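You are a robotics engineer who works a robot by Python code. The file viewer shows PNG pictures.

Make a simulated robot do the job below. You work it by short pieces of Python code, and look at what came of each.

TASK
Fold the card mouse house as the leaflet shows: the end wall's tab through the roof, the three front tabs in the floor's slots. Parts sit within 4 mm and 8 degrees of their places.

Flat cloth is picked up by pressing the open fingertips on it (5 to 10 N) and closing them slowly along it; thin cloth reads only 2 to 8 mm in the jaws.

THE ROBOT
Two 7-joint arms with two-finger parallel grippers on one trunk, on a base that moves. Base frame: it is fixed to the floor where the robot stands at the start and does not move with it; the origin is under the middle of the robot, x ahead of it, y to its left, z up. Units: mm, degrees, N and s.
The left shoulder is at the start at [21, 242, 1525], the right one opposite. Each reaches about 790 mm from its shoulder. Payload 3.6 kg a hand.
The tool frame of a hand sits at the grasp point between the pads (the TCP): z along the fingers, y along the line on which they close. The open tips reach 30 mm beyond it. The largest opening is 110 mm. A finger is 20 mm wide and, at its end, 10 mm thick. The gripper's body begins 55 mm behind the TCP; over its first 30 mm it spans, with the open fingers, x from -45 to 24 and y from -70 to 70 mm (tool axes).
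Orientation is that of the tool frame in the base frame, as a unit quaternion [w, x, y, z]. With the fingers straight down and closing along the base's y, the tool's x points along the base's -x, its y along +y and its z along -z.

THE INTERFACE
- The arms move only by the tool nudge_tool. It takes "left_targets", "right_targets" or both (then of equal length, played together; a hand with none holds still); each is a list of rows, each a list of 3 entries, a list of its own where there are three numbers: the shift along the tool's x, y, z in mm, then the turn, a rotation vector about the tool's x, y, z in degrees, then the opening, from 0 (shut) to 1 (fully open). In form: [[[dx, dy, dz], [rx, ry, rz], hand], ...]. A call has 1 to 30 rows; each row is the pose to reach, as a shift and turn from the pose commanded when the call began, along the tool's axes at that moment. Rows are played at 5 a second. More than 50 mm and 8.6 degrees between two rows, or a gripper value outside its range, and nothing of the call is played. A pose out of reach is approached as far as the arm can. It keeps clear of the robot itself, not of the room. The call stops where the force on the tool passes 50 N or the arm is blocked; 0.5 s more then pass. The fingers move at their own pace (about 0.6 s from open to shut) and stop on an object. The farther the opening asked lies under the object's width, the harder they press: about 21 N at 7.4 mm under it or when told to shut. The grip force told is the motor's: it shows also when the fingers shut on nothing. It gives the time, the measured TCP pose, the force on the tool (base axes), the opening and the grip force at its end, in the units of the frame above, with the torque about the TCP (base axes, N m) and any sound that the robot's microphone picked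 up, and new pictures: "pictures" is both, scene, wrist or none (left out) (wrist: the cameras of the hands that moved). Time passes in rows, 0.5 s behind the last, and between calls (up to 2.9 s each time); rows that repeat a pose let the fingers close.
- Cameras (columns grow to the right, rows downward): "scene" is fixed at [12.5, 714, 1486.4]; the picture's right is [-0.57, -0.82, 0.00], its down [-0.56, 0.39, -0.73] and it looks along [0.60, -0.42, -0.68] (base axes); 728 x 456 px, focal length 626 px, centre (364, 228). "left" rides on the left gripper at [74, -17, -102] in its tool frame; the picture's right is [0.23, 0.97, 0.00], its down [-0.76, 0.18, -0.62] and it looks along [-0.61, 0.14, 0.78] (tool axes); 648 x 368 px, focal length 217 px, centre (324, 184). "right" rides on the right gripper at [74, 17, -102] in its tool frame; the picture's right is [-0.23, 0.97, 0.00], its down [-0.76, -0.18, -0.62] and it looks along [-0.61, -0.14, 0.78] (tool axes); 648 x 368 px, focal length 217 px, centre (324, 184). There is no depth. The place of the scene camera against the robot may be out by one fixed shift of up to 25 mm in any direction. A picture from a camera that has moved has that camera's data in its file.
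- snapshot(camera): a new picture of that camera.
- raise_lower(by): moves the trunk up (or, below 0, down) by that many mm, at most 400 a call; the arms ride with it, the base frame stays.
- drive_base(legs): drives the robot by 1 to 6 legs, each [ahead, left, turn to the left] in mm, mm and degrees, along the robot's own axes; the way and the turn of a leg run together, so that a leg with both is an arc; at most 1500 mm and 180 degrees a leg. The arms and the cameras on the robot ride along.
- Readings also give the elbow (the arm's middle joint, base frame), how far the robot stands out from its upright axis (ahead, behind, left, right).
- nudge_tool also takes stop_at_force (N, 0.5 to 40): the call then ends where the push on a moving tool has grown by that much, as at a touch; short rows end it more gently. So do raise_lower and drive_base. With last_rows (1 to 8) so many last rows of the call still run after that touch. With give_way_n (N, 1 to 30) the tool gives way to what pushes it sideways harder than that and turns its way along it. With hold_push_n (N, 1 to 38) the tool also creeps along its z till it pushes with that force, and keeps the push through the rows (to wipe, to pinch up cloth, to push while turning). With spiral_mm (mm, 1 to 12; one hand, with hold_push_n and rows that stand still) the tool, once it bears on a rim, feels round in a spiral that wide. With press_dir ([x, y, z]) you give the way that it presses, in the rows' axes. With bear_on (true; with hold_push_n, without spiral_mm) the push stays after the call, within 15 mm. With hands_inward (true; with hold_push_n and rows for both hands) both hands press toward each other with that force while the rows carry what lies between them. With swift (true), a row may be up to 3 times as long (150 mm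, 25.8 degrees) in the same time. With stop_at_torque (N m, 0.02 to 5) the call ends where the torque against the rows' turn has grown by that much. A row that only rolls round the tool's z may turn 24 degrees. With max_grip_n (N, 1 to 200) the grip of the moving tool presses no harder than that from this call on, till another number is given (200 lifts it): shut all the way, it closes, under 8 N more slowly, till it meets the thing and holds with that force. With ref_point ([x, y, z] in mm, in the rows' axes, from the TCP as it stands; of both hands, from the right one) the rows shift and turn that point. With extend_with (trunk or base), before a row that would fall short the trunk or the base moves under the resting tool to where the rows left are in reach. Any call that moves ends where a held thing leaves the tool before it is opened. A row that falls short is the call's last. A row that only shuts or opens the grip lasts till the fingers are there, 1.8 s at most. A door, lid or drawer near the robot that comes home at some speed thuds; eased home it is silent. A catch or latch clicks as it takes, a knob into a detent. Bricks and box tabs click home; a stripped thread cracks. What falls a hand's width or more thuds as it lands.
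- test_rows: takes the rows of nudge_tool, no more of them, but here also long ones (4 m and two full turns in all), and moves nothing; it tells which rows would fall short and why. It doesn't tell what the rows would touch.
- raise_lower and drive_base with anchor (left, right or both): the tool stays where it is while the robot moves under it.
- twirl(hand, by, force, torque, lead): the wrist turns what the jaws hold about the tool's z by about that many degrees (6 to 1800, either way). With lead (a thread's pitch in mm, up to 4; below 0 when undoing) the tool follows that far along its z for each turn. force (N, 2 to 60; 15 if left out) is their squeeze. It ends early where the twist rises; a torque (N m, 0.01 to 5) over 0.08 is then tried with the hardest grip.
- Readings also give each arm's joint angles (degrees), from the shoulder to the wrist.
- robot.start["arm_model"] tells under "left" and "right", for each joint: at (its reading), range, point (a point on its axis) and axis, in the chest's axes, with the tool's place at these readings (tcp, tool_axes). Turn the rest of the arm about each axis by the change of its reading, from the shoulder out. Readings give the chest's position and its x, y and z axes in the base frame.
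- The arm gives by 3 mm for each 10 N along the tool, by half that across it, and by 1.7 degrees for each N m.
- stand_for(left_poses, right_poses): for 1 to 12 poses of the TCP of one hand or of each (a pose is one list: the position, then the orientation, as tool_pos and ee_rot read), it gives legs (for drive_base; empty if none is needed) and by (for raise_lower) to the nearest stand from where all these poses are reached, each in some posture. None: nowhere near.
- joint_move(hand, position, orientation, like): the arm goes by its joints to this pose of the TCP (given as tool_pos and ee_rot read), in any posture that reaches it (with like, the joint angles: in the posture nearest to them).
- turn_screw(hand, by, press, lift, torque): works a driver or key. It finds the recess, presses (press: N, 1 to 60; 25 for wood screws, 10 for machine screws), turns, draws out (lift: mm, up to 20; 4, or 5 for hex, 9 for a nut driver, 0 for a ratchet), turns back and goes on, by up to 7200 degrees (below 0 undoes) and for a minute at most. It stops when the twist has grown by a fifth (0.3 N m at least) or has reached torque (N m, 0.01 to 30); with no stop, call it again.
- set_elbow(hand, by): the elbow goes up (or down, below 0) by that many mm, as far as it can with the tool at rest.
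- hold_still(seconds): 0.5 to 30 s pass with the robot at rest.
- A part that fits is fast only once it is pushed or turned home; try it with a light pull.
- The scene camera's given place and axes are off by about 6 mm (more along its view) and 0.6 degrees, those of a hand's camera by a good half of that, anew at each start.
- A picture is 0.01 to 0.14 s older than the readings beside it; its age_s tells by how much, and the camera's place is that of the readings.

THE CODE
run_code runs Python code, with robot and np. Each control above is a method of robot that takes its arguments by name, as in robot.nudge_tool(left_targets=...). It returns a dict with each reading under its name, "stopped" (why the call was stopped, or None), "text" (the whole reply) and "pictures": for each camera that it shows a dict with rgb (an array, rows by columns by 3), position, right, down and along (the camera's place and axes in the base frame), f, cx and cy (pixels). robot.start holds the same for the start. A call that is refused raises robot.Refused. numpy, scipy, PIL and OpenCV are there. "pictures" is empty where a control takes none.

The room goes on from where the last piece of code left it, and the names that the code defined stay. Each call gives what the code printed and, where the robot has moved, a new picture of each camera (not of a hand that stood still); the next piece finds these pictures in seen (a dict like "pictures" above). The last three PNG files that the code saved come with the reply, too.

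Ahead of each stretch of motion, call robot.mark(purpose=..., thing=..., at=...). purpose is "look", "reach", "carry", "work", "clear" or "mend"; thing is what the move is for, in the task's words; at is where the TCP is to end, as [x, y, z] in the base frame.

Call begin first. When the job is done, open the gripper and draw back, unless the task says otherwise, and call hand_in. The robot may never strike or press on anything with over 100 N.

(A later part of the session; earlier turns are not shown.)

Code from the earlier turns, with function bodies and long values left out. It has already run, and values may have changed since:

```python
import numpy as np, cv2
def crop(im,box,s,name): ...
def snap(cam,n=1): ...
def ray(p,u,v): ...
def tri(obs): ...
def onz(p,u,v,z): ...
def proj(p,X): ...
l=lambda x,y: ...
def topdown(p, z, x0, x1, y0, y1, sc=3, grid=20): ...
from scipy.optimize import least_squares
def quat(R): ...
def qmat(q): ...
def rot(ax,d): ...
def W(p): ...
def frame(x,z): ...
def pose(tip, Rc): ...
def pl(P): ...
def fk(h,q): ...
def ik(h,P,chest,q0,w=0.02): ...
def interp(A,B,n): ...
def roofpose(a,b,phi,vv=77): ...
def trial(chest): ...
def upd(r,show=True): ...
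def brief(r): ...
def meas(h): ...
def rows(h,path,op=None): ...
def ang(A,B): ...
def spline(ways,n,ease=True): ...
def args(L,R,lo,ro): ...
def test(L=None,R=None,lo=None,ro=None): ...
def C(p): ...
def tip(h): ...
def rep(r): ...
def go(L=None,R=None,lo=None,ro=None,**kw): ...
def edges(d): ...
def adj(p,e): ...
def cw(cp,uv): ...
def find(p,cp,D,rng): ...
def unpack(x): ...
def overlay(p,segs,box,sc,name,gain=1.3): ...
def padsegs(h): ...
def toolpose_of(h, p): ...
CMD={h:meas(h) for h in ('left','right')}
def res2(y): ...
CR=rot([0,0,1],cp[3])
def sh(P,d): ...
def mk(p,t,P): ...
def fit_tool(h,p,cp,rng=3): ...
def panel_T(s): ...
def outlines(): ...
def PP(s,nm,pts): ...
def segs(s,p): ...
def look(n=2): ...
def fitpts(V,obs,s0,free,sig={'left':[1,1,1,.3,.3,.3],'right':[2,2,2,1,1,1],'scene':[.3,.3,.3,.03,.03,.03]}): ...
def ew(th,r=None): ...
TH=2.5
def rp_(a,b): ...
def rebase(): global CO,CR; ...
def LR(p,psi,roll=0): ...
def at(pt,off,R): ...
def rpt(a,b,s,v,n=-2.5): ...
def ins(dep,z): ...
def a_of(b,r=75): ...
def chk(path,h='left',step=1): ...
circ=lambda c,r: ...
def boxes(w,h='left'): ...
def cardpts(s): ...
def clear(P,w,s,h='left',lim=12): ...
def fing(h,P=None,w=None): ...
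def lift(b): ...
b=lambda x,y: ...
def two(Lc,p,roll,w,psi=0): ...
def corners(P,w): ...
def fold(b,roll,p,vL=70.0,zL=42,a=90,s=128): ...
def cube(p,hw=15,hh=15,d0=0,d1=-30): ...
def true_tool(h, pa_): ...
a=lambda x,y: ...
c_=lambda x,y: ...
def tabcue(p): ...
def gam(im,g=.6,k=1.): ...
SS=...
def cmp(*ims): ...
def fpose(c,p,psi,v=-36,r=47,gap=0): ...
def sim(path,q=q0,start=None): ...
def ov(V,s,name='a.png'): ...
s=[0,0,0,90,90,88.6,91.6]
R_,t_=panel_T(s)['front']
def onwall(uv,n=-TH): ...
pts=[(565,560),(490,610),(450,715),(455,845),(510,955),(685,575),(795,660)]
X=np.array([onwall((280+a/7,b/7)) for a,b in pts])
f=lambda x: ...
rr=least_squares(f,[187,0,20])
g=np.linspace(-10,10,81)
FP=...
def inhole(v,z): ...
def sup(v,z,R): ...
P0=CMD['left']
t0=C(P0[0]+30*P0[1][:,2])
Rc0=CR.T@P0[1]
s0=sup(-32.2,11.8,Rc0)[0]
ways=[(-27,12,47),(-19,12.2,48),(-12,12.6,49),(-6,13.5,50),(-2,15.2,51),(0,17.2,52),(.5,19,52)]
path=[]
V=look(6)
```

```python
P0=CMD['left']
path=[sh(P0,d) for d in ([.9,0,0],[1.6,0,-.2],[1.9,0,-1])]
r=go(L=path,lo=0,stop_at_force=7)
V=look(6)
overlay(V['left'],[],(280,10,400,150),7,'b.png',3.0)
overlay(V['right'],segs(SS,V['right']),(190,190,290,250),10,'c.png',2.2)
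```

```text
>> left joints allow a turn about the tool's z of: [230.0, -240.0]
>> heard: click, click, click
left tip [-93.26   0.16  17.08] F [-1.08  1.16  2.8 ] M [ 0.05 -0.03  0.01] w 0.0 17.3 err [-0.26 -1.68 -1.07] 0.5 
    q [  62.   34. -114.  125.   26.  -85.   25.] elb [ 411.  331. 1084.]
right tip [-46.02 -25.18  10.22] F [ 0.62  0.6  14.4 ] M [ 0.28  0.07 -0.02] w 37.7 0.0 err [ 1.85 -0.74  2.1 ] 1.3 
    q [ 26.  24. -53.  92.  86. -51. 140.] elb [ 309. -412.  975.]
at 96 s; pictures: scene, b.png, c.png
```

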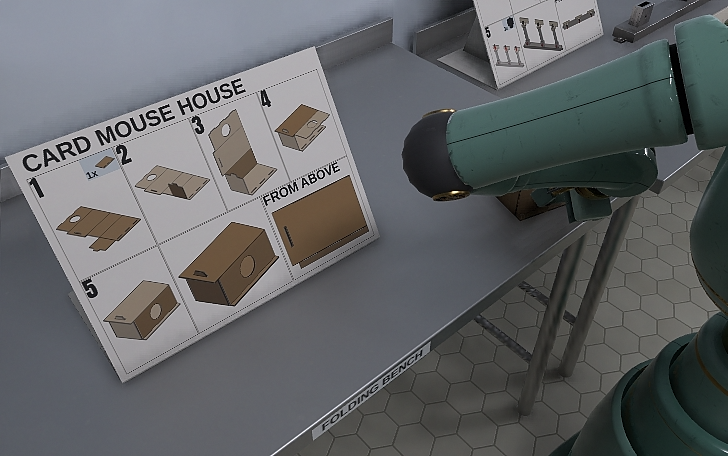

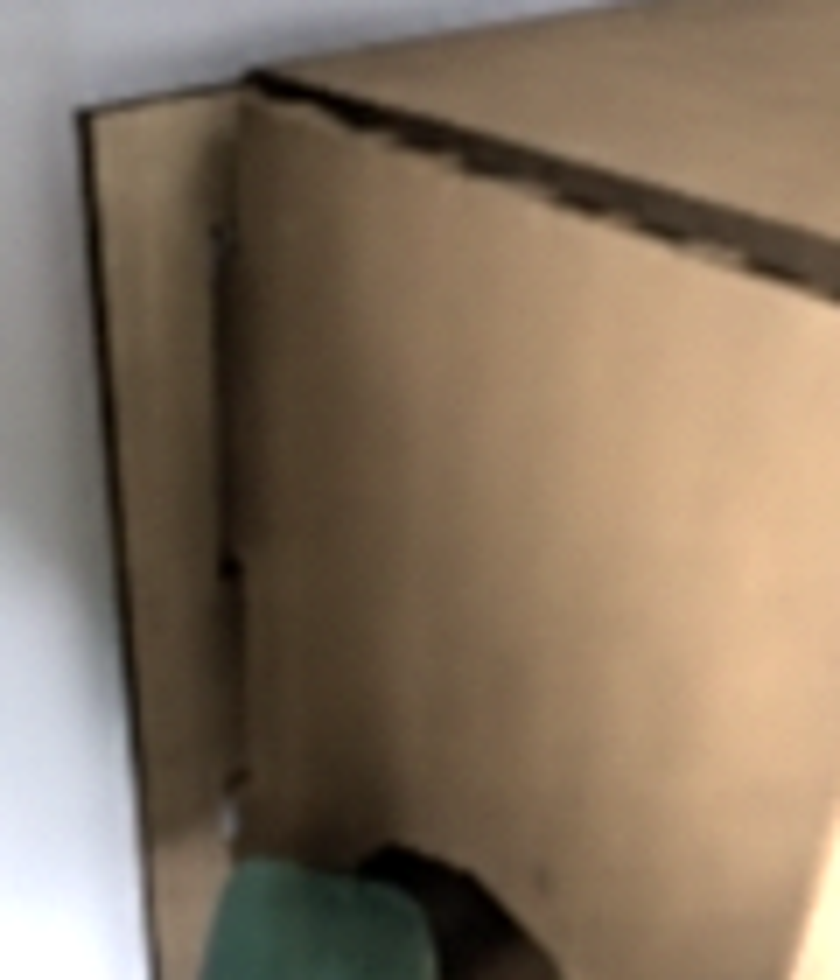

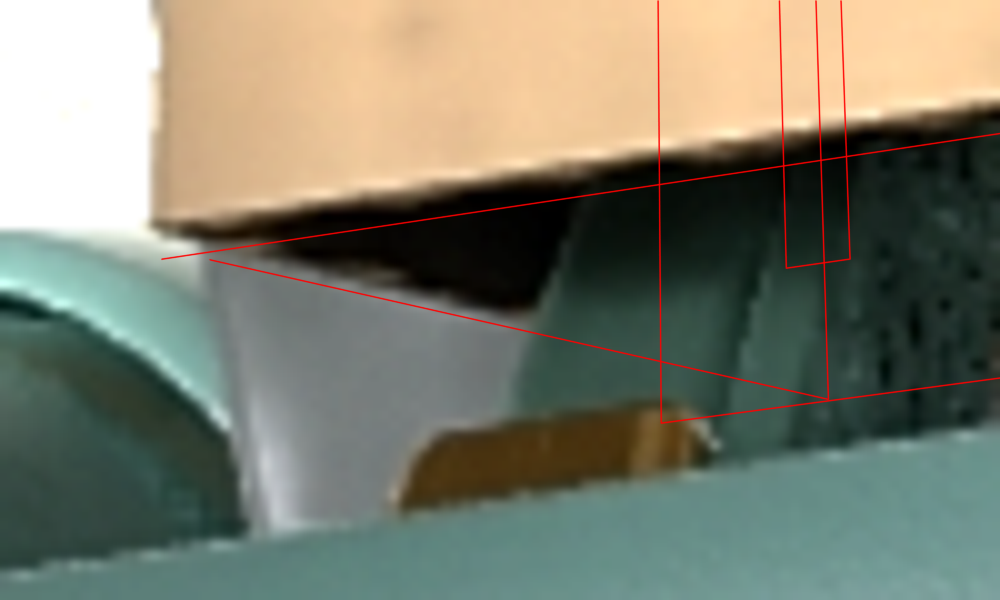

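```python
P0=CMD['left']
path=[sh(P0,d) for d in ([.1,-.3,-1.2],[.3,-.6,-2.3],[.5,-.8,-3.2])]
r=go(L=path,lo=0,stop_at_force=7)
V=look(6)
overlay(V['left'],[],(280,0,540,150),5,'b.png',2.0)
overlay(V['right'],segs(SS,V['right']),(190,190,290,250),10,'c.png',2.2)
```

```text
>> left joints allow a turn about the tool's z of: [230.0, -240.0]
left tip [-92.55   1.65  17.47] F [-2.84  0.8   5.6 ] M [ 0.1  -0.08  0.02] w 0.0 16.4 err [-0.05  0.54  2.53] 0.5 
    q [  62.   34. -114.  124.   26.  -85.   25.] elb [ 411.  332. 1085.]
right tip [-46.12 -25.19  10.22] F [ 0.51 -0.03 14.2 ] M [ 0.3   0.09 -0.04] w 37.9 0.1 err [ 1.75 -0.75  2.1 ] 1.3 
    q [ 26.  24. -53.  92.  86. -51. 140.] elb [ 309. -412.  975.]
at 97 s; pictures: scene, b.png, c.png
```

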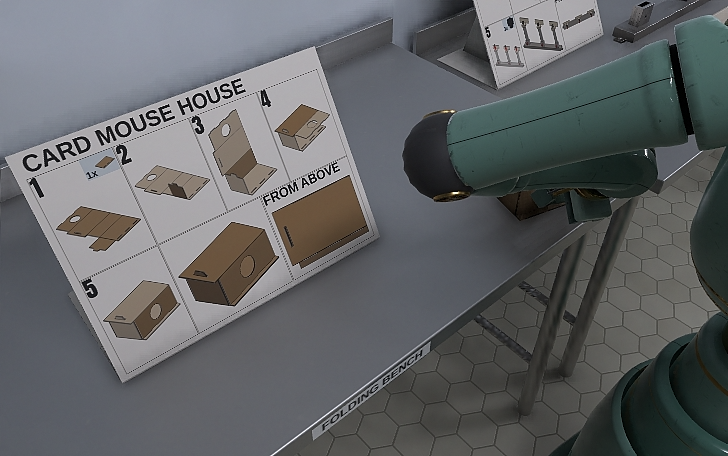

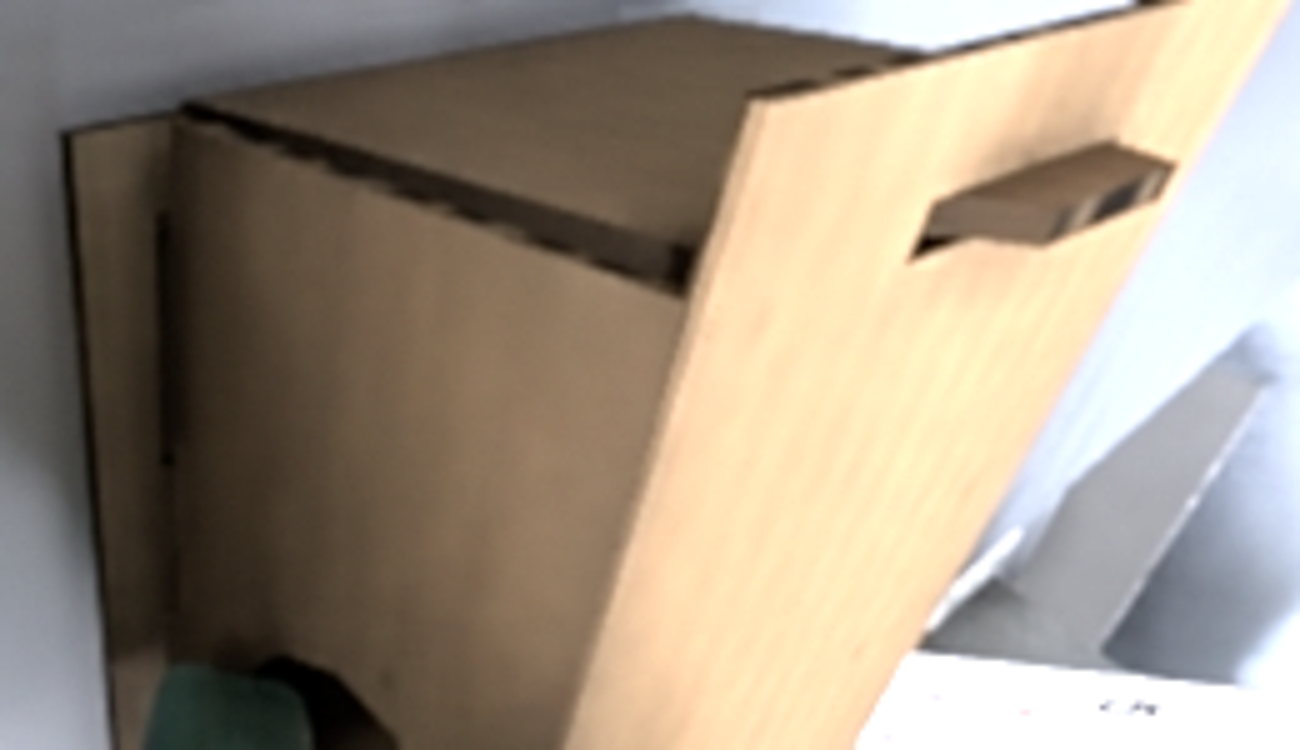

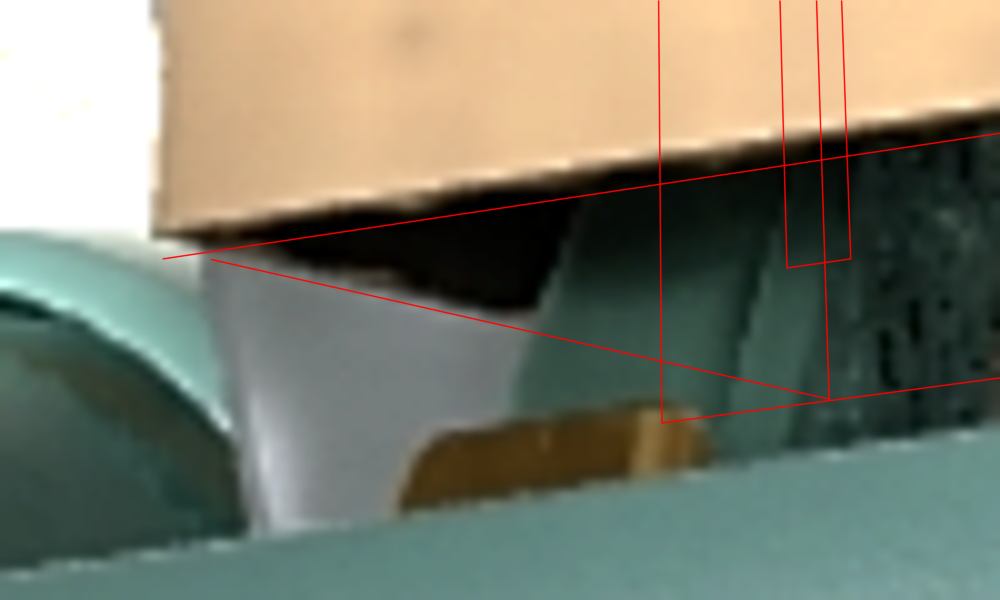

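```python
P0=CMD['left']
path=[sh(P0,d) for d in ([-1.5,.3,3],[-6,1,8],[-14,2,16],[-22,3,24],[-27,3,29])]
test(path,None,0,None)
mk('clear','card mouse house',path[-1])
r=go(L=path,lo=0)
V=look(8)
overlay(V['left'],[],(290,0,560,220),4.5,'a.png',2.0)
overlay(V['left'],segs(SS,V['left']),(290,0,560,220),4.5,'b.png',2.0)
overlay(V['right'],segs(SS,V['right']),(190,190,290,250),10,'c.png',2.2)
```

```text
every row is in reach
>> left joints allow a turn about the tool's z of: [230.0, -240.0]
left tip [-119.39    2.12   42.02] F [ 0.08  0.11 -0.1 ] M [0.03 0.   0.01] w 0.0 16.7 err [ 0.19 -1.91 -1.87] 0.3 
    q [  61.   37. -113.  133.   28.  -93.   27.] elb [ 404.  343. 1083.]
right tip [-45.69 -25.11  10.16] F [-0.3  -0.75 14.3 ] M [ 0.28  0.08 -0.02] w 37.9 0.1 err [ 2.15 -0.69  2.  ] 1.4 
    q [ 26.  24. -53.  92.  86. -51. 140.] elb [ 309. -412.  975.]
at 99 s; pictures: scene, left, a.png, b.png, c.png
```

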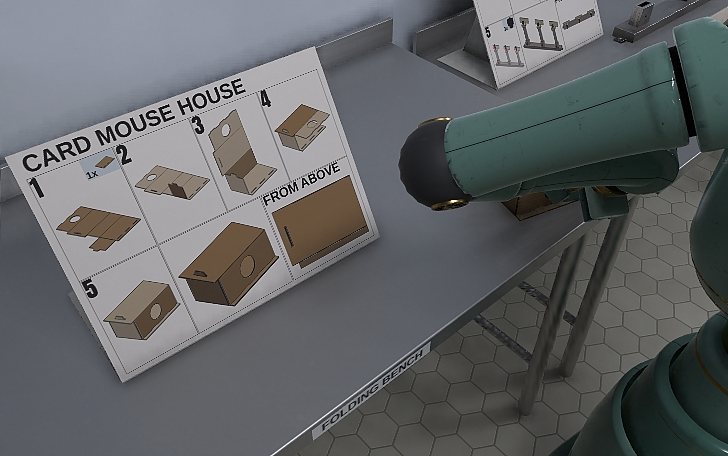

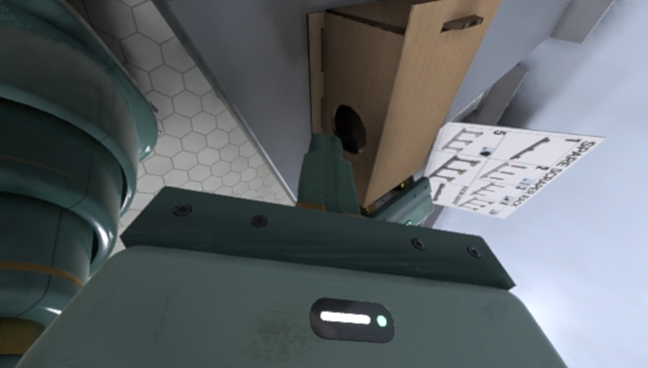

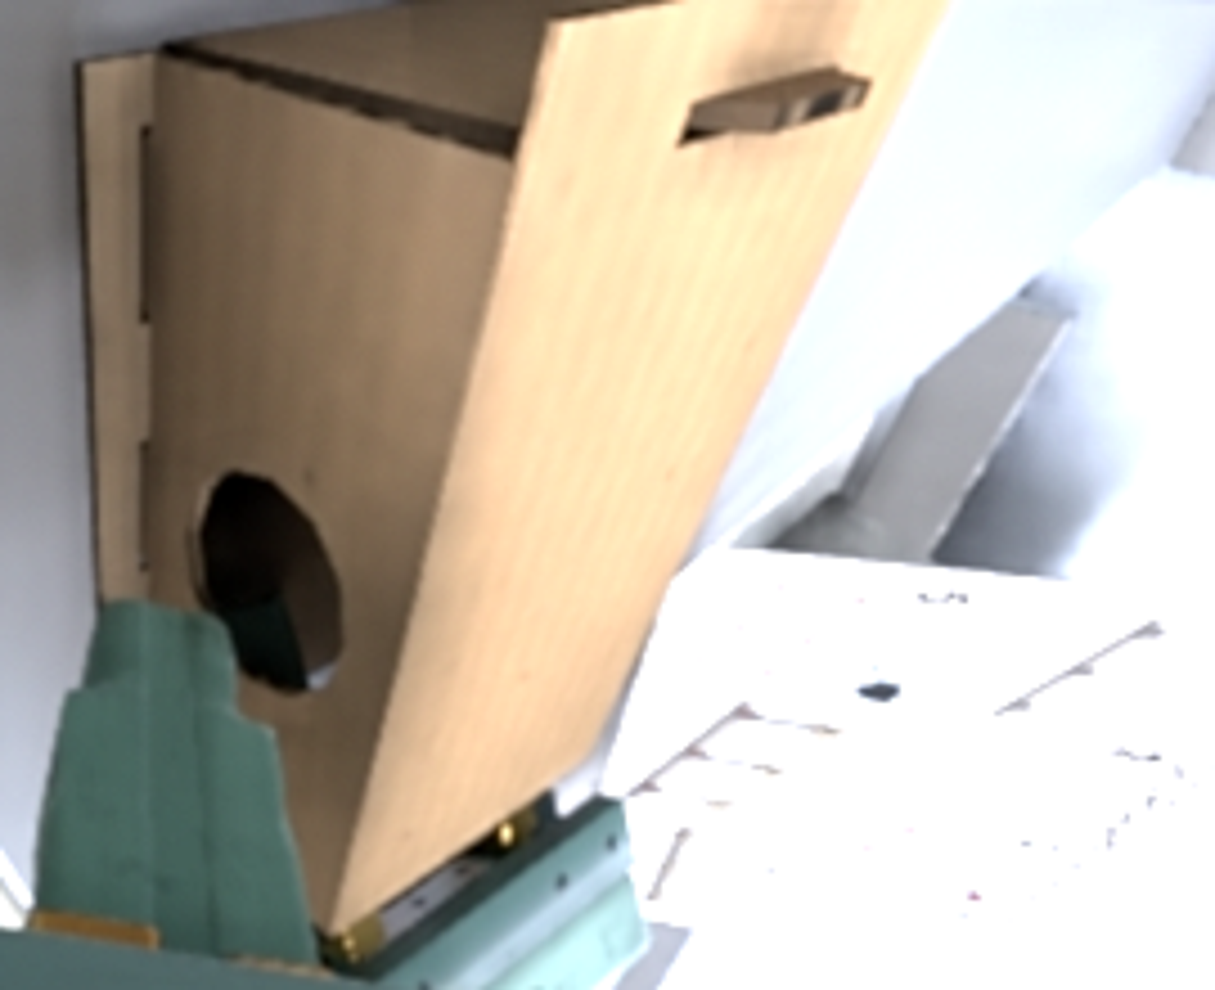

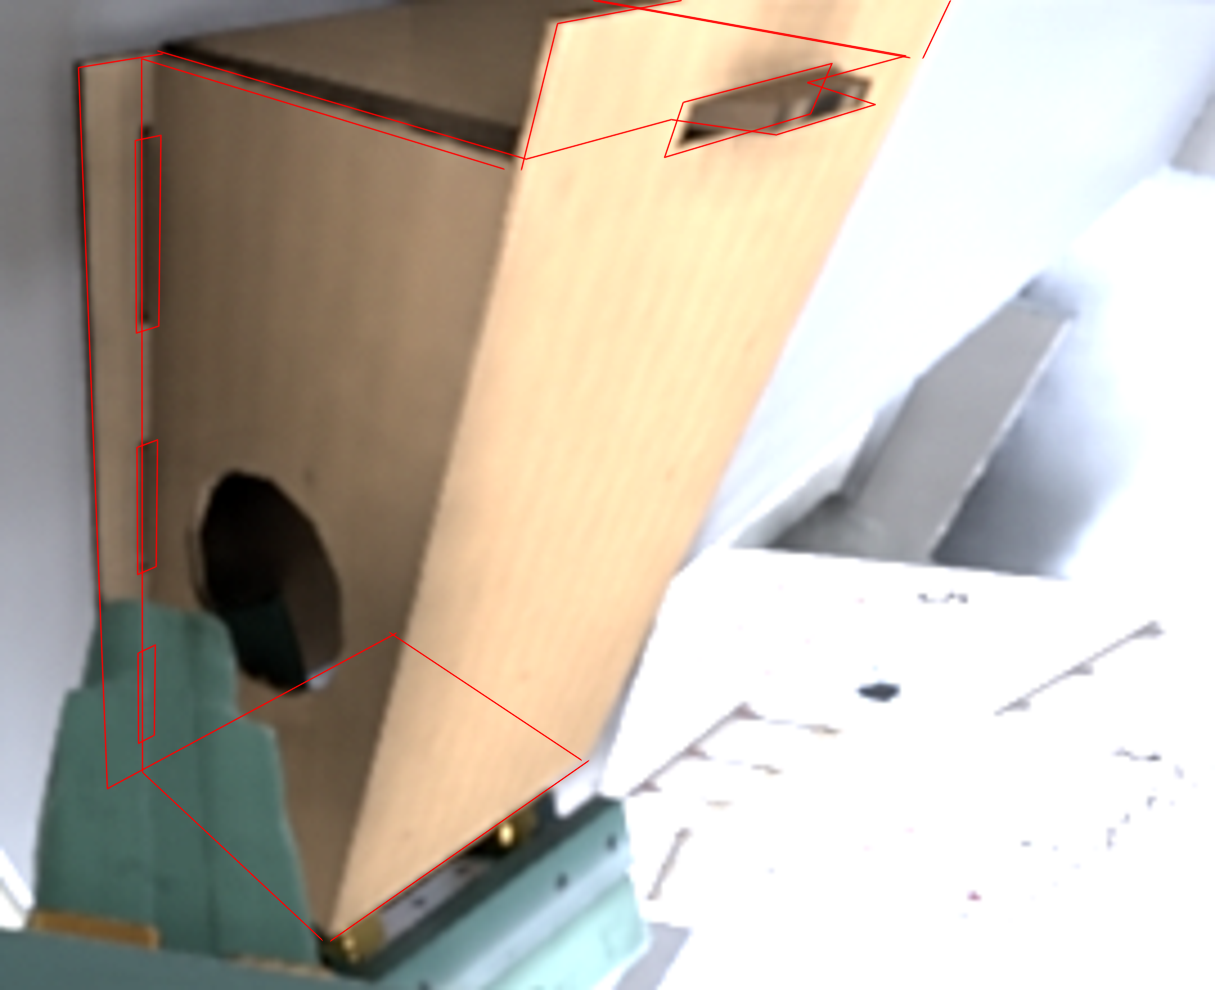

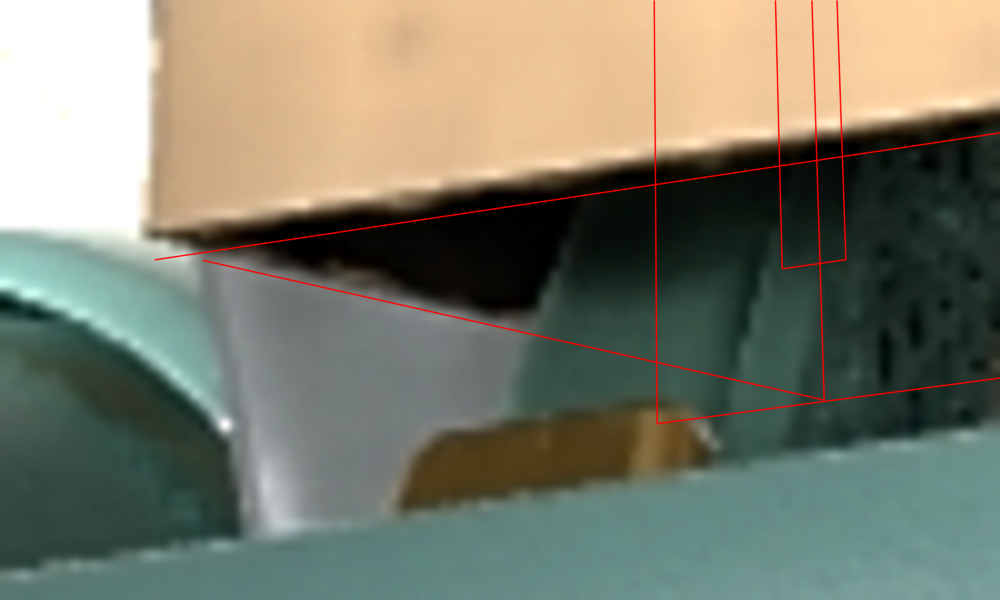

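```python
print('stale cmd - meas',CR.T@(CMD['right'][0]-meas('right')[0]))
PR=meas('right');PL=CMD['left']
print(clear(PR,38,SS,'right',15))
dR=[[0,0,3],[0,0,6],[0,-1.5,8],[0,-7,11],[0,-18,15],[0,-34,20],[0,-52,26],[0,-70,35],[0,-87,48],[0,-101,64],[0,-112,81],[0,-119,95],[0,-122,102]]
pR=[sh(PR,d) for d in dR];ro=[.33]*7+[.4,.55,.7,.85,1,1]
for P,o in zip(pR,ro): print(clear(P,110*o+1.5,SS,'right',8),clear(sh(P,[0,0,-5]),110*o+1.5,SS,'right',4))
pL=spline([PL,pose(np.array([-126,18,85.]),LR(54,68)),pose(np.array([-120,55,165.]),LR(56,58))],13)
lo=[0,0,0,0,0,0,.15,.3,.5,.7,.85,1,1]
for P,o in zip(pL,lo): print(clear(P,110*o,SS,'left',25))
g=np.linspace(0,1,31)
chk(pL,'left',3)
test(pL,pR,lo,ro)
```

```text
stale cmd - meas [-2.15  0.69 -2.  ]
{'f-/front': 13.5, 'f-/floor': 0.3, 'f-/table': 2.6, 'f-2/roof': 9.8, 'f-2/front': 6.7, 'f+/back': 14.6, 'f+/floor': 0.5, 'f+/table': 2.7, 'f+2/back': 7.4, 'f+2/roof': 9.3}
{'f-/floor': 3.2, 'f-/table': 5.6, 'f-2/roof': 7.3, 'f-2/front': 6.8, 'f+/floor': 3.4, 'f+/table': 5.7, 'f+2/back': 7.5, 'f+2/roof': 6.8} {'f-/floor': -0.8, 'f-/table': 0.6, 'f+/floor': -1.2, 'f+/table': 0.7}
{'f-/floor': 6.2, 'f-2/roof': 4.8, 'f-2/front': 6.8, 'f+/floor': 6.4, 'f+2/back': 7.5, 'f+2/roof': 4.3} {'f-/floor': 1.2, 'f-/table': 3.6, 'f+/floor': 1.4, 'f+/table': 3.7}
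{'f-2/roof': 4.0, 'f-2/front': 6.8, 'f+2/back': 7.5, 'f+2/roof': 3.5} {'f-/floor': 3.2, 'f+/floor': 3.4}
{'f-2/roof': 4.6, 'f-2/front': 6.8, 'f+2/back': 7.6, 'f+2/roof': 4.0} {}
{'f-2/roof': 7.3, 'f-2/front': 6.8, 'f+2/back': 7.7, 'f+2/roof': 6.8} {}
{} {}
{} {}
{} {}
{} {}
{} {}
{} {}
{} {}
{} {}
{'f+/roof': 21.7, 'f+/front': 19.0}
{'f+/roof': 21.4, 'f+/front': 20.2}
{'f+/roof': 23.2, 'f+/front': 22.3}
{}
{}
{}
{}
{}
{}
{}
{}
{}
{}
0 [  62.   38. -113.  134.   30.  -93.   26.] 0.0 elb [ 404.  347. 1089.] wr [ 344.   71. 1024.] kn [ 293.  126. 1018.] leaflet: wr 390 kn 399 fore 298
3 [  67.   41. -113.  139.   34.  -90.   21.] 0.0 elb [ 406.  363. 1113.] wr [ 349.   86. 1052.] kn [ 298.  140. 1046.] leaflet: wr 392 kn 404 fore 307
6 [  86.   42. -123.  141.   40.  -77.   17.] 18.9 elb [ 432.  368. 1186.] wr [ 377.  102. 1084.] kn [ 328.  159. 1081.] leaflet: wr 378 kn 391 fore 314
9 [ 108.   41. -136.  141.   44.  -56.   10.] 31.2 elb [ 436.  368. 1277.] wr [ 409.  126. 1120.] kn [ 360.  182. 1120.] leaflet: wr 360 kn 378 fore 339
12 [ 119.   43. -142.  141.   49.  -44.    0.] 32.9 elb [ 422.  374. 1318.] wr [ 425.  142. 1145.] kn [ 370.  194. 1146.] leaflet: wr 353 kn 380 fore 349
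left hand would fall short: row 7, 8, 9, 10, 11, 12, 13 (row 7: joint 4 at its end (1 is at the shoulder); short by 7.0 mm and 1.0 degrees; the last pose is in reach with the trunk moved by 50.0 mm; with extend_with the robot looks for a place from which the rows are in reach)
at 99 s; pictures: scene
```

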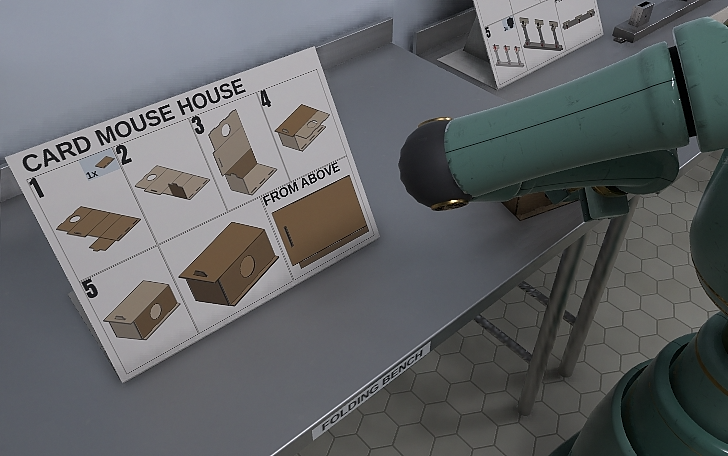

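```python
CMD['right']=PR
for mid,end in ((( -126,10,80,54,60),(-120,25,150,56,35)),((-126,5,80,54,62),(-110,10,160,58,40)),((-128,10,75,52,60),(-135,30,120,52,35))):
    pL=spline([PL]+[pose(np.array(w[:3],float),LR(*w[3:])) for w in (mid,end)],13)
    print([clear(P,110*o,SS,'left',18) for P,o in zip(pL,lo)], clear(pL[-1],110,SS,'left',90))
    chk(pL,'left',4)
    test(pL,pR,lo,ro)
```

```text
[{}, {}, {}, {}, {}, {}, {}, {}, {}, {}, {}, {}, {}] {'f-/end': 74.4, 'f-/roof': 70.7, 'f-/front': 70.8}
0 [  63.   38. -113.  134.   29.  -91.   25.] 0.0 elb [ 404.  347. 1091.] wr [ 344.   72. 1022.] kn [ 294.  127. 1016.] leaflet: wr 388 kn 397 fore 297
4 [  72.   43. -116.  139.   33.  -79.   11.] 0.0 elb [ 411.  371. 1135.] wr [ 359.   97. 1056.] kn [ 309.  152. 1049.] leaflet: wr 380 kn 393 fore 309
8 [  92.   48. -124.  141.   42.  -57.  -13.] 6.8 elb [ 415.  393. 1212.] wr [ 397.  127. 1099.] kn [ 342.  178. 1095.] leaflet: wr 359 kn 381 fore 329
12 [ 107.   49. -131.  141.   52.  -43.  -30.] 3.1 elb [ 411.  398. 1268.] wr [ 419.  142. 1132.] kn [ 360.  189. 1132.] leaflet: wr 351 kn 383 fore 341
every row is in reach
[{}, {}, {}, {}, {}, {}, {}, {}, {}, {}, {}, {}, {}] {'f-/end': 79.8, 'f-/roof': 75.8, 'f-/front': 76.0}
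0 [  62.   38. -113.  134.   29.  -92.   25.] 0.0 elb [ 404.  346. 1090.] wr [ 344.   71. 1023.] kn [ 294.  126. 1016.] leaflet: wr 389 kn 398 fore 297
4 [  72.   42. -115.  140.   34.  -83.   13.] 0.0 elb [ 414.  365. 1130.] wr [ 357.   90. 1059.] kn [ 307.  145. 1052.] leaflet: wr 387 kn 398 fore 307
8 [  92.   44. -121.  141.   47.  -64.   -6.] 7.9 elb [ 431.  375. 1211.] wr [ 397.  106. 1109.] kn [ 344.  160. 1106.] leaflet: wr 373 kn 390 fore 322
12 [ 106.   44. -126.  141.   57.  -52.  -19.] 2.5 elb [ 431.  376. 1271.] wr [ 419.  115. 1146.] kn [ 363.  165. 1146.] leaflet: wr 370 kn 394 fore 343
every row is in reach
[{}, {}, {}, {}, {}, {}, {}, {}, {}, {}, {}, {}, {}] {'f-/end': 68.5, 'f-/roof': 65.0, 'f-/front': 64.2, 'f-/table': 80.3, 'f-2/end': 87.4, 'f-2/roof': 82.4, 'f-2/front': 83.5, 'f+/roof': 88.2, 'f+/front': 89.3}
0 [  62.   38. -113.  134.   28.  -91.   25.] 0.0 elb [ 404.  347. 1090.] wr [ 344.   72. 1021.] kn [ 293.  128. 1015.] leaflet: wr 388 kn 396 fore 298
4 [  71.   44. -117.  139.   27.  -78.   12.] 0.0 elb [ 406.  374. 1130.] wr [ 353.  101. 1047.] kn [ 303.  157. 1038.] leaflet: wr 379 kn 390 fore 310
8 [  86.   51. -125.  141.   29.  -55.  -10.] 3.8 elb [ 400.  404. 1191.] wr [ 380.  139. 1075.] kn [ 327.  192. 1065.] leaflet: wr 355 kn 374 fore 330
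12 [  98.   54. -133.  141.   34.  -41.  -26.] 1.9 elb [ 393.  415. 1230.] wr [ 397.  161. 1092.] kn [ 341.  210. 1086.] leaflet: wr 341 kn 370 fore 335
every row is in reach
at 99 s; pictures: scene
```

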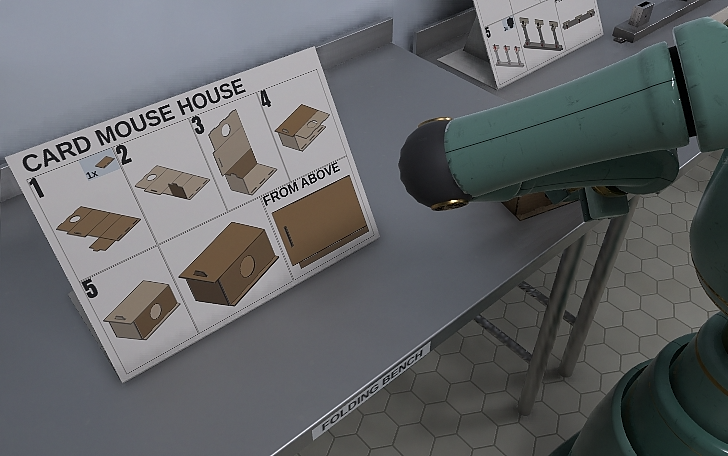

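```python
p=V['scene']
for uv in ((497,88),(604,35),(438,58),(615,40)):
    d=np.array(p['along'])+np.array(p['right'])*(uv[0]-p['cx'])/p['f']+np.array(p['down'])*(uv[1]-p['cy'])/p['f']
    print(np.array(p['position'])+d*(800-p['position'][2])/d[2])
dR=[[0,0,3],[0,0,6],[0,-1.5,8],[0,-7,11],[0,-18,15],[0,-34,20],[0,-52,26],[0,-70,35],[0,-87,48],[0,-101,65],[0,-112,84],[0,-120,102],[0,-125,117],[0,-127,125]]
pR=[sh(PR,d) for d in dR];ro=[.33]*7+[.4,.55,.7,.85,1,1,1]
pL=spline([PL]+[pose(np.array(w[:3],float),LR(*w[3:])) for w in ((-125,10,76,53,55),(-118,25,160,53,22))],14)
lo=[0]*7+[.15,.3,.5,.7,.85,1,1]
print([clear(P,110*o,SS,'left',18) for P,o in zip(pL,lo)], clear(pL[-1],110,SS,'left',100))
chk(pL,'left',3);chk(pR,'right',5);test(pL,pR,lo,ro)
```

```text
[ 824.01 -184.42  800.  ]
[ 861.9  -566.17  800.  ]
[ 997.09 -166.62  800.  ]
[ 829.71 -566.56  800.  ]
[{}, {}, {}, {}, {}, {}, {}, {}, {}, {}, {}, {}, {}, {}] {'f-/end': 69.9, 'f-/roof': 66.2, 'f-/front': 66.9, 'f-2/end': 93.1, 'f-2/roof': 87.0, 'f-2/front': 90.4}
0 [  63.   38. -114.  134.   28.  -90.   24.] 0.0 elb [ 404.  348. 1091.] wr [ 345.   73. 1021.] kn [ 295.  128. 1014.] leaflet: wr 386 kn 395 fore 297
3 [  70.   42. -117.  137.   28.  -79.   13.] 0.0 elb [ 409.  366. 1123.] wr [ 356.   95. 1038.] kn [ 306.  150. 1029.] leaflet: wr 375 kn 385 fore 304
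6 [  82.   48. -122.  140.   30.  -62.   -5.] 0.0 elb [ 409.  390. 1173.] wr [ 377.  122. 1067.] kn [ 326.  176. 1058.] leaflet: wr 360 kn 376 fore 319
9 [  98.   51. -130.  140.   40.  -43.  -27.] 0.0 elb [ 407.  403. 1233.] wr [ 408.  146. 1101.] kn [ 351.  195. 1096.] leaflet: wr 343 kn 370 fore 331
12 [ 114.   48. -140.  138.   51.  -28.  -45.] 0.0 elb [ 409.  396. 1292.] wr [ 433.  158. 1128.] kn [ 372.  202. 1131.] leaflet: wr 332 kn 368 fore 330
13 [ 119.   46. -143.  138.   54.  -23.  -50.] 0.0 elb [ 411.  388. 1312.] wr [ 440.  161. 1136.] kn [ 378.  203. 1141.] leaflet: wr 329 kn 368 fore 329
0 [ 26.  24. -53.  93.  86. -51. 140.] 0.0 elb [ 311. -414.  975.] wr [ 511. -209.  935.] kn [ 461. -211.  990.] leaflet: wr 512 kn 538 fore 512
5 [ 26.  31. -52.  99.  90. -52. 141.] 0.0 elb [ 303. -446.  986.] wr [ 507. -243.  952.] kn [ 455. -245. 1007.] leaflet: wr 548 kn 574 fore 548
10 [ 25.  47. -46. 113. 100. -55. 144.] 0.0 elb [ 286. -519. 1033.] wr [ 495. -320. 1016.] kn [ 442. -323. 1069.] leaflet: wr 636 kn 665 fore 636
13 [ 27.  52. -44. 119. 104. -57. 149.] 0.0 elb [ 288. -539. 1056.] wr [ 493. -335. 1057.] kn [ 436. -340. 1106.] leaflet: wr 659 kn 692 fore 659
every row is in reach
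at 99 s; pictures: scene
```

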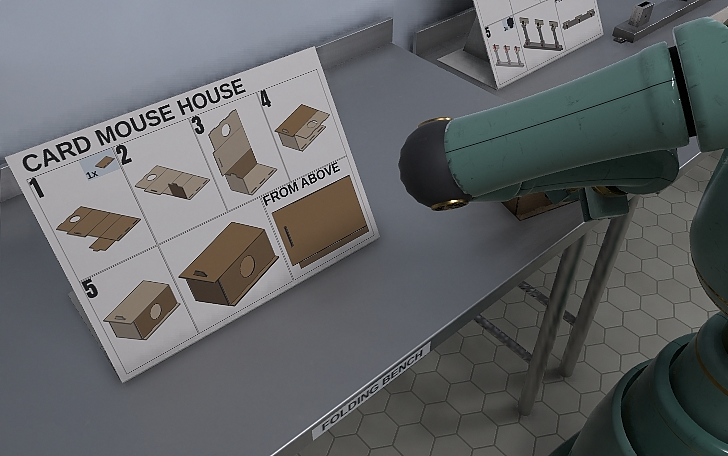

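```python
mk('clear','card mouse house',pR[-1])
r=go(L=pL,R=pR,lo=lo,ro=ro)
V=look(8)
overlay(V['scene'],[],(470,110,640,240),7,'a.png',1.8)
overlay(V['left'],segs(SS,V['left']),(200,0,560,220),3.5,'b.png',1.6)
overlay(V['right'],segs(SS,V['right']),(160,0,520,220),3.5,'c.png',1.6)
```

```text
>> left joints allow a turn about the tool's z of: [130.0, -240.0]
>> right joints allow a turn about the tool's z of: [20.0, -330.0]
left tip [-115.38   24.42  158.44] F [ 0.13 -0.18 -0.7 ] M [-0.01  0.01  0.  ] w 109.9 0.0 err [ 2.51 -0.62 -1.56] 0.2 
    q [ 108.   52. -131.  137.   66.  -32.  -61.] elb [ 397.  410. 1270.]
right tip [ -45.53 -151.18  133.02] F [ 0.75 -0.3  -0.1 ] M [-0.    0.01 -0.02] w 110.0 0.0 err [ 0.3   1.23 -1.7 ] 1.1 
    q [ 28.  51. -45. 119. 102. -57. 150.] elb [ 289. -537. 1058.]
at 102 s; pictures: scene, right, left, a.png, b.png, c.png
```

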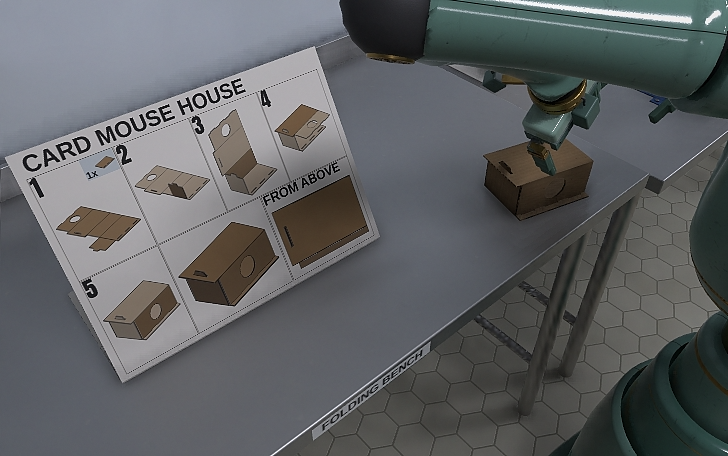

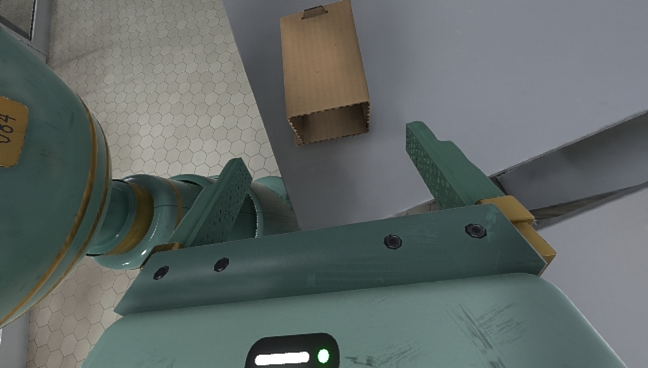

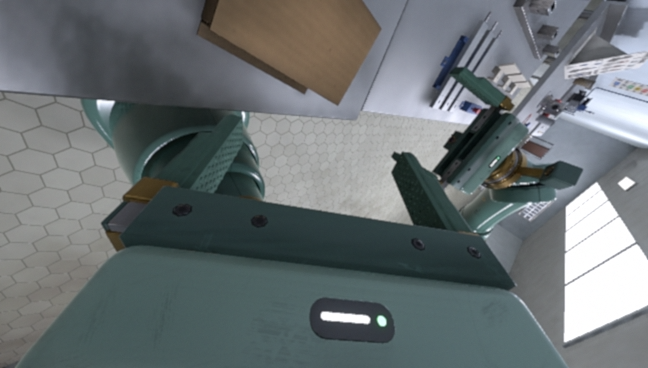

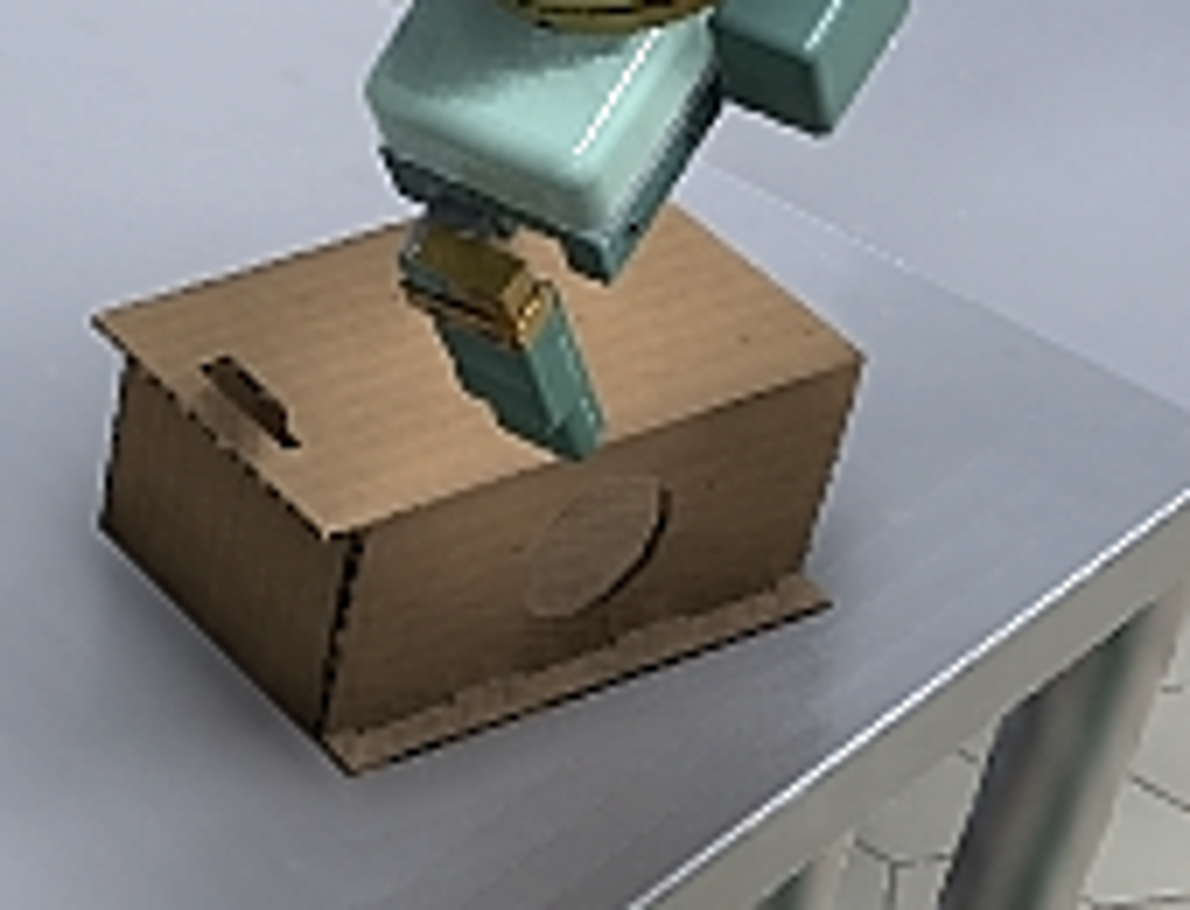

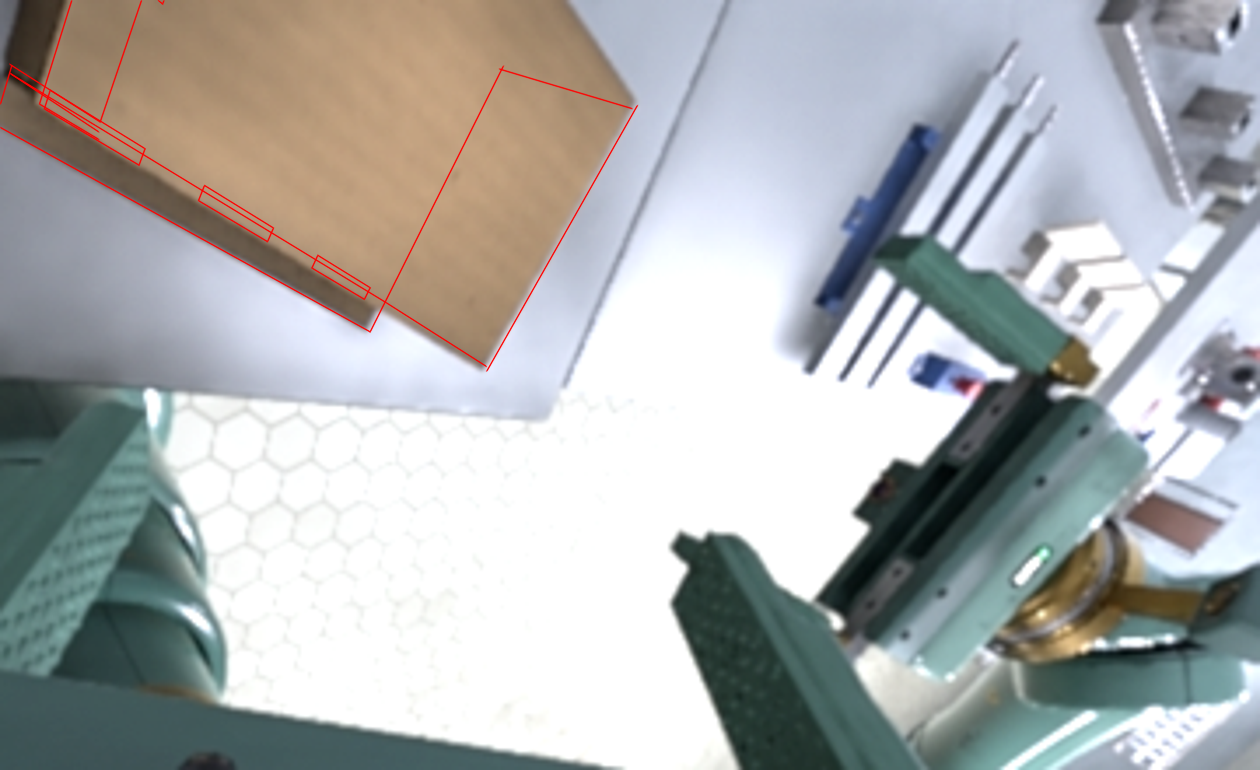

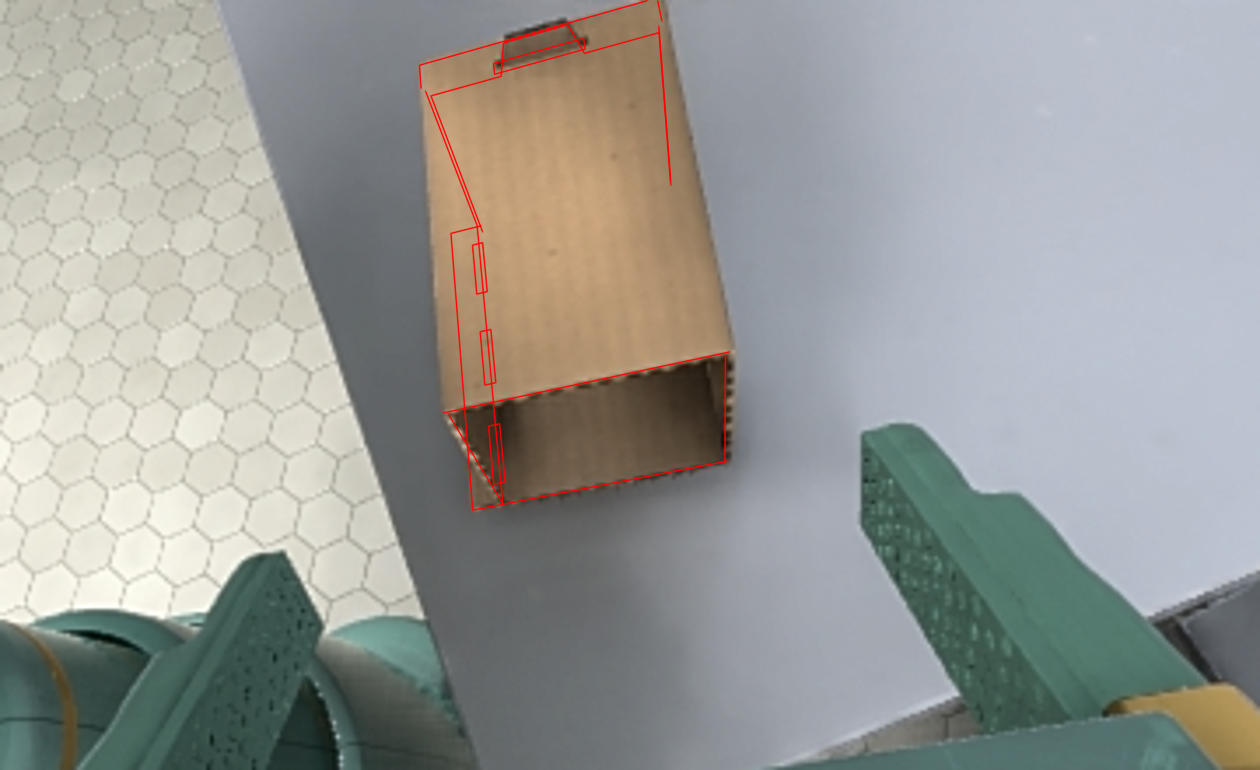

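```python
V=look(8)
sc=lambda a,b:np.array([470+a/7,110+b/7]);rc=lambda a,b:np.array([160+a/3.5,b/3.5])
obs=[('scene','roof',(65,82.1,-TH),sc(92,317)),('scene','roof',(155,82.1,-TH),sc(330,533)),('scene','roof',(155,-70.1,-TH),sc(864,354)),
('scene','floor',(-101.4,70.1,0),sc(353,768)),('scene','floor',(-101.4,-70.1,0),sc(832,600)),('scene','front',(218.7,-70.1,-TH),sc(803,572)),('scene','front',(218.7,70.1,-TH),sc(328,738)),
('right','roof',(155,-70.1,-TH),rc(444,412)),('right','roof',(65,-70.1,-TH),rc(732,350)),('right','floor',(-101.4,-70.1,0),rc(474,510)),('right','floor',(0,-70.1,0),rc(728,461)),('right','roof',(155,82.1,-TH),rc(420,66)),
('right','end',(-55.8,144.3,0),rc(504,38)),('right','end',(-32.7,144.3,0),rc(568,22))]
s,_=fitpts(V,obs,SS,[0,1,2,3,4,5,6])
overlay(V['scene'],segs(SS,V['scene']),(470,110,640,240),7,'a.png',1.8)
```

```text
state [ 0.4  -0.2   0.02 88.23 89.88 89.99 90.42] sd [1.   1.   0.26 0.95 0.39 0.55 0.78] maxres px 0.5 {'right': array([-0.15,  1.  ,  0.14,  0.19,  0.02,  0.02]), 'scene': array([-0.02, -0.  , -0.  ,  0.  , -0.  , -0.  ])}
at 102 s; pictures: a.png
```

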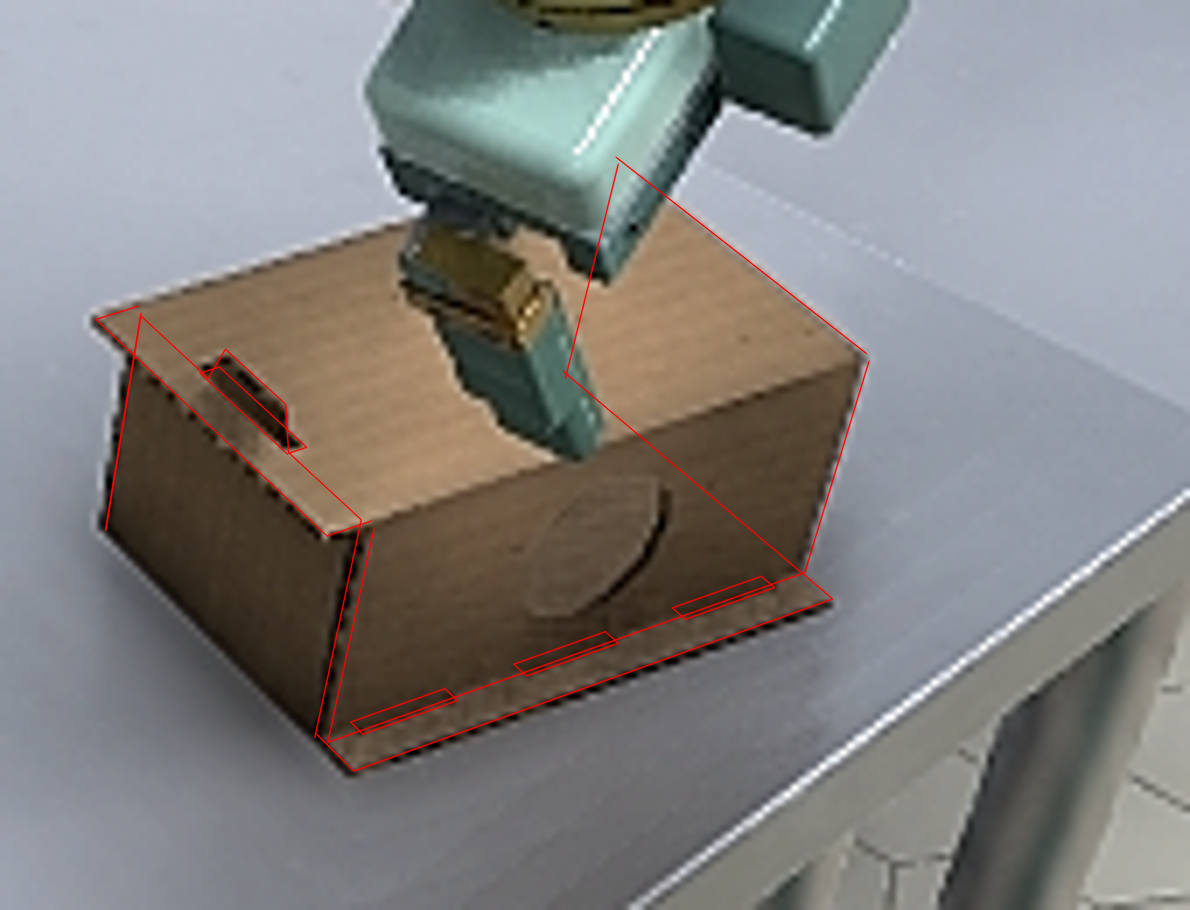

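Request:
hand_in()

```text
Handed in.
```

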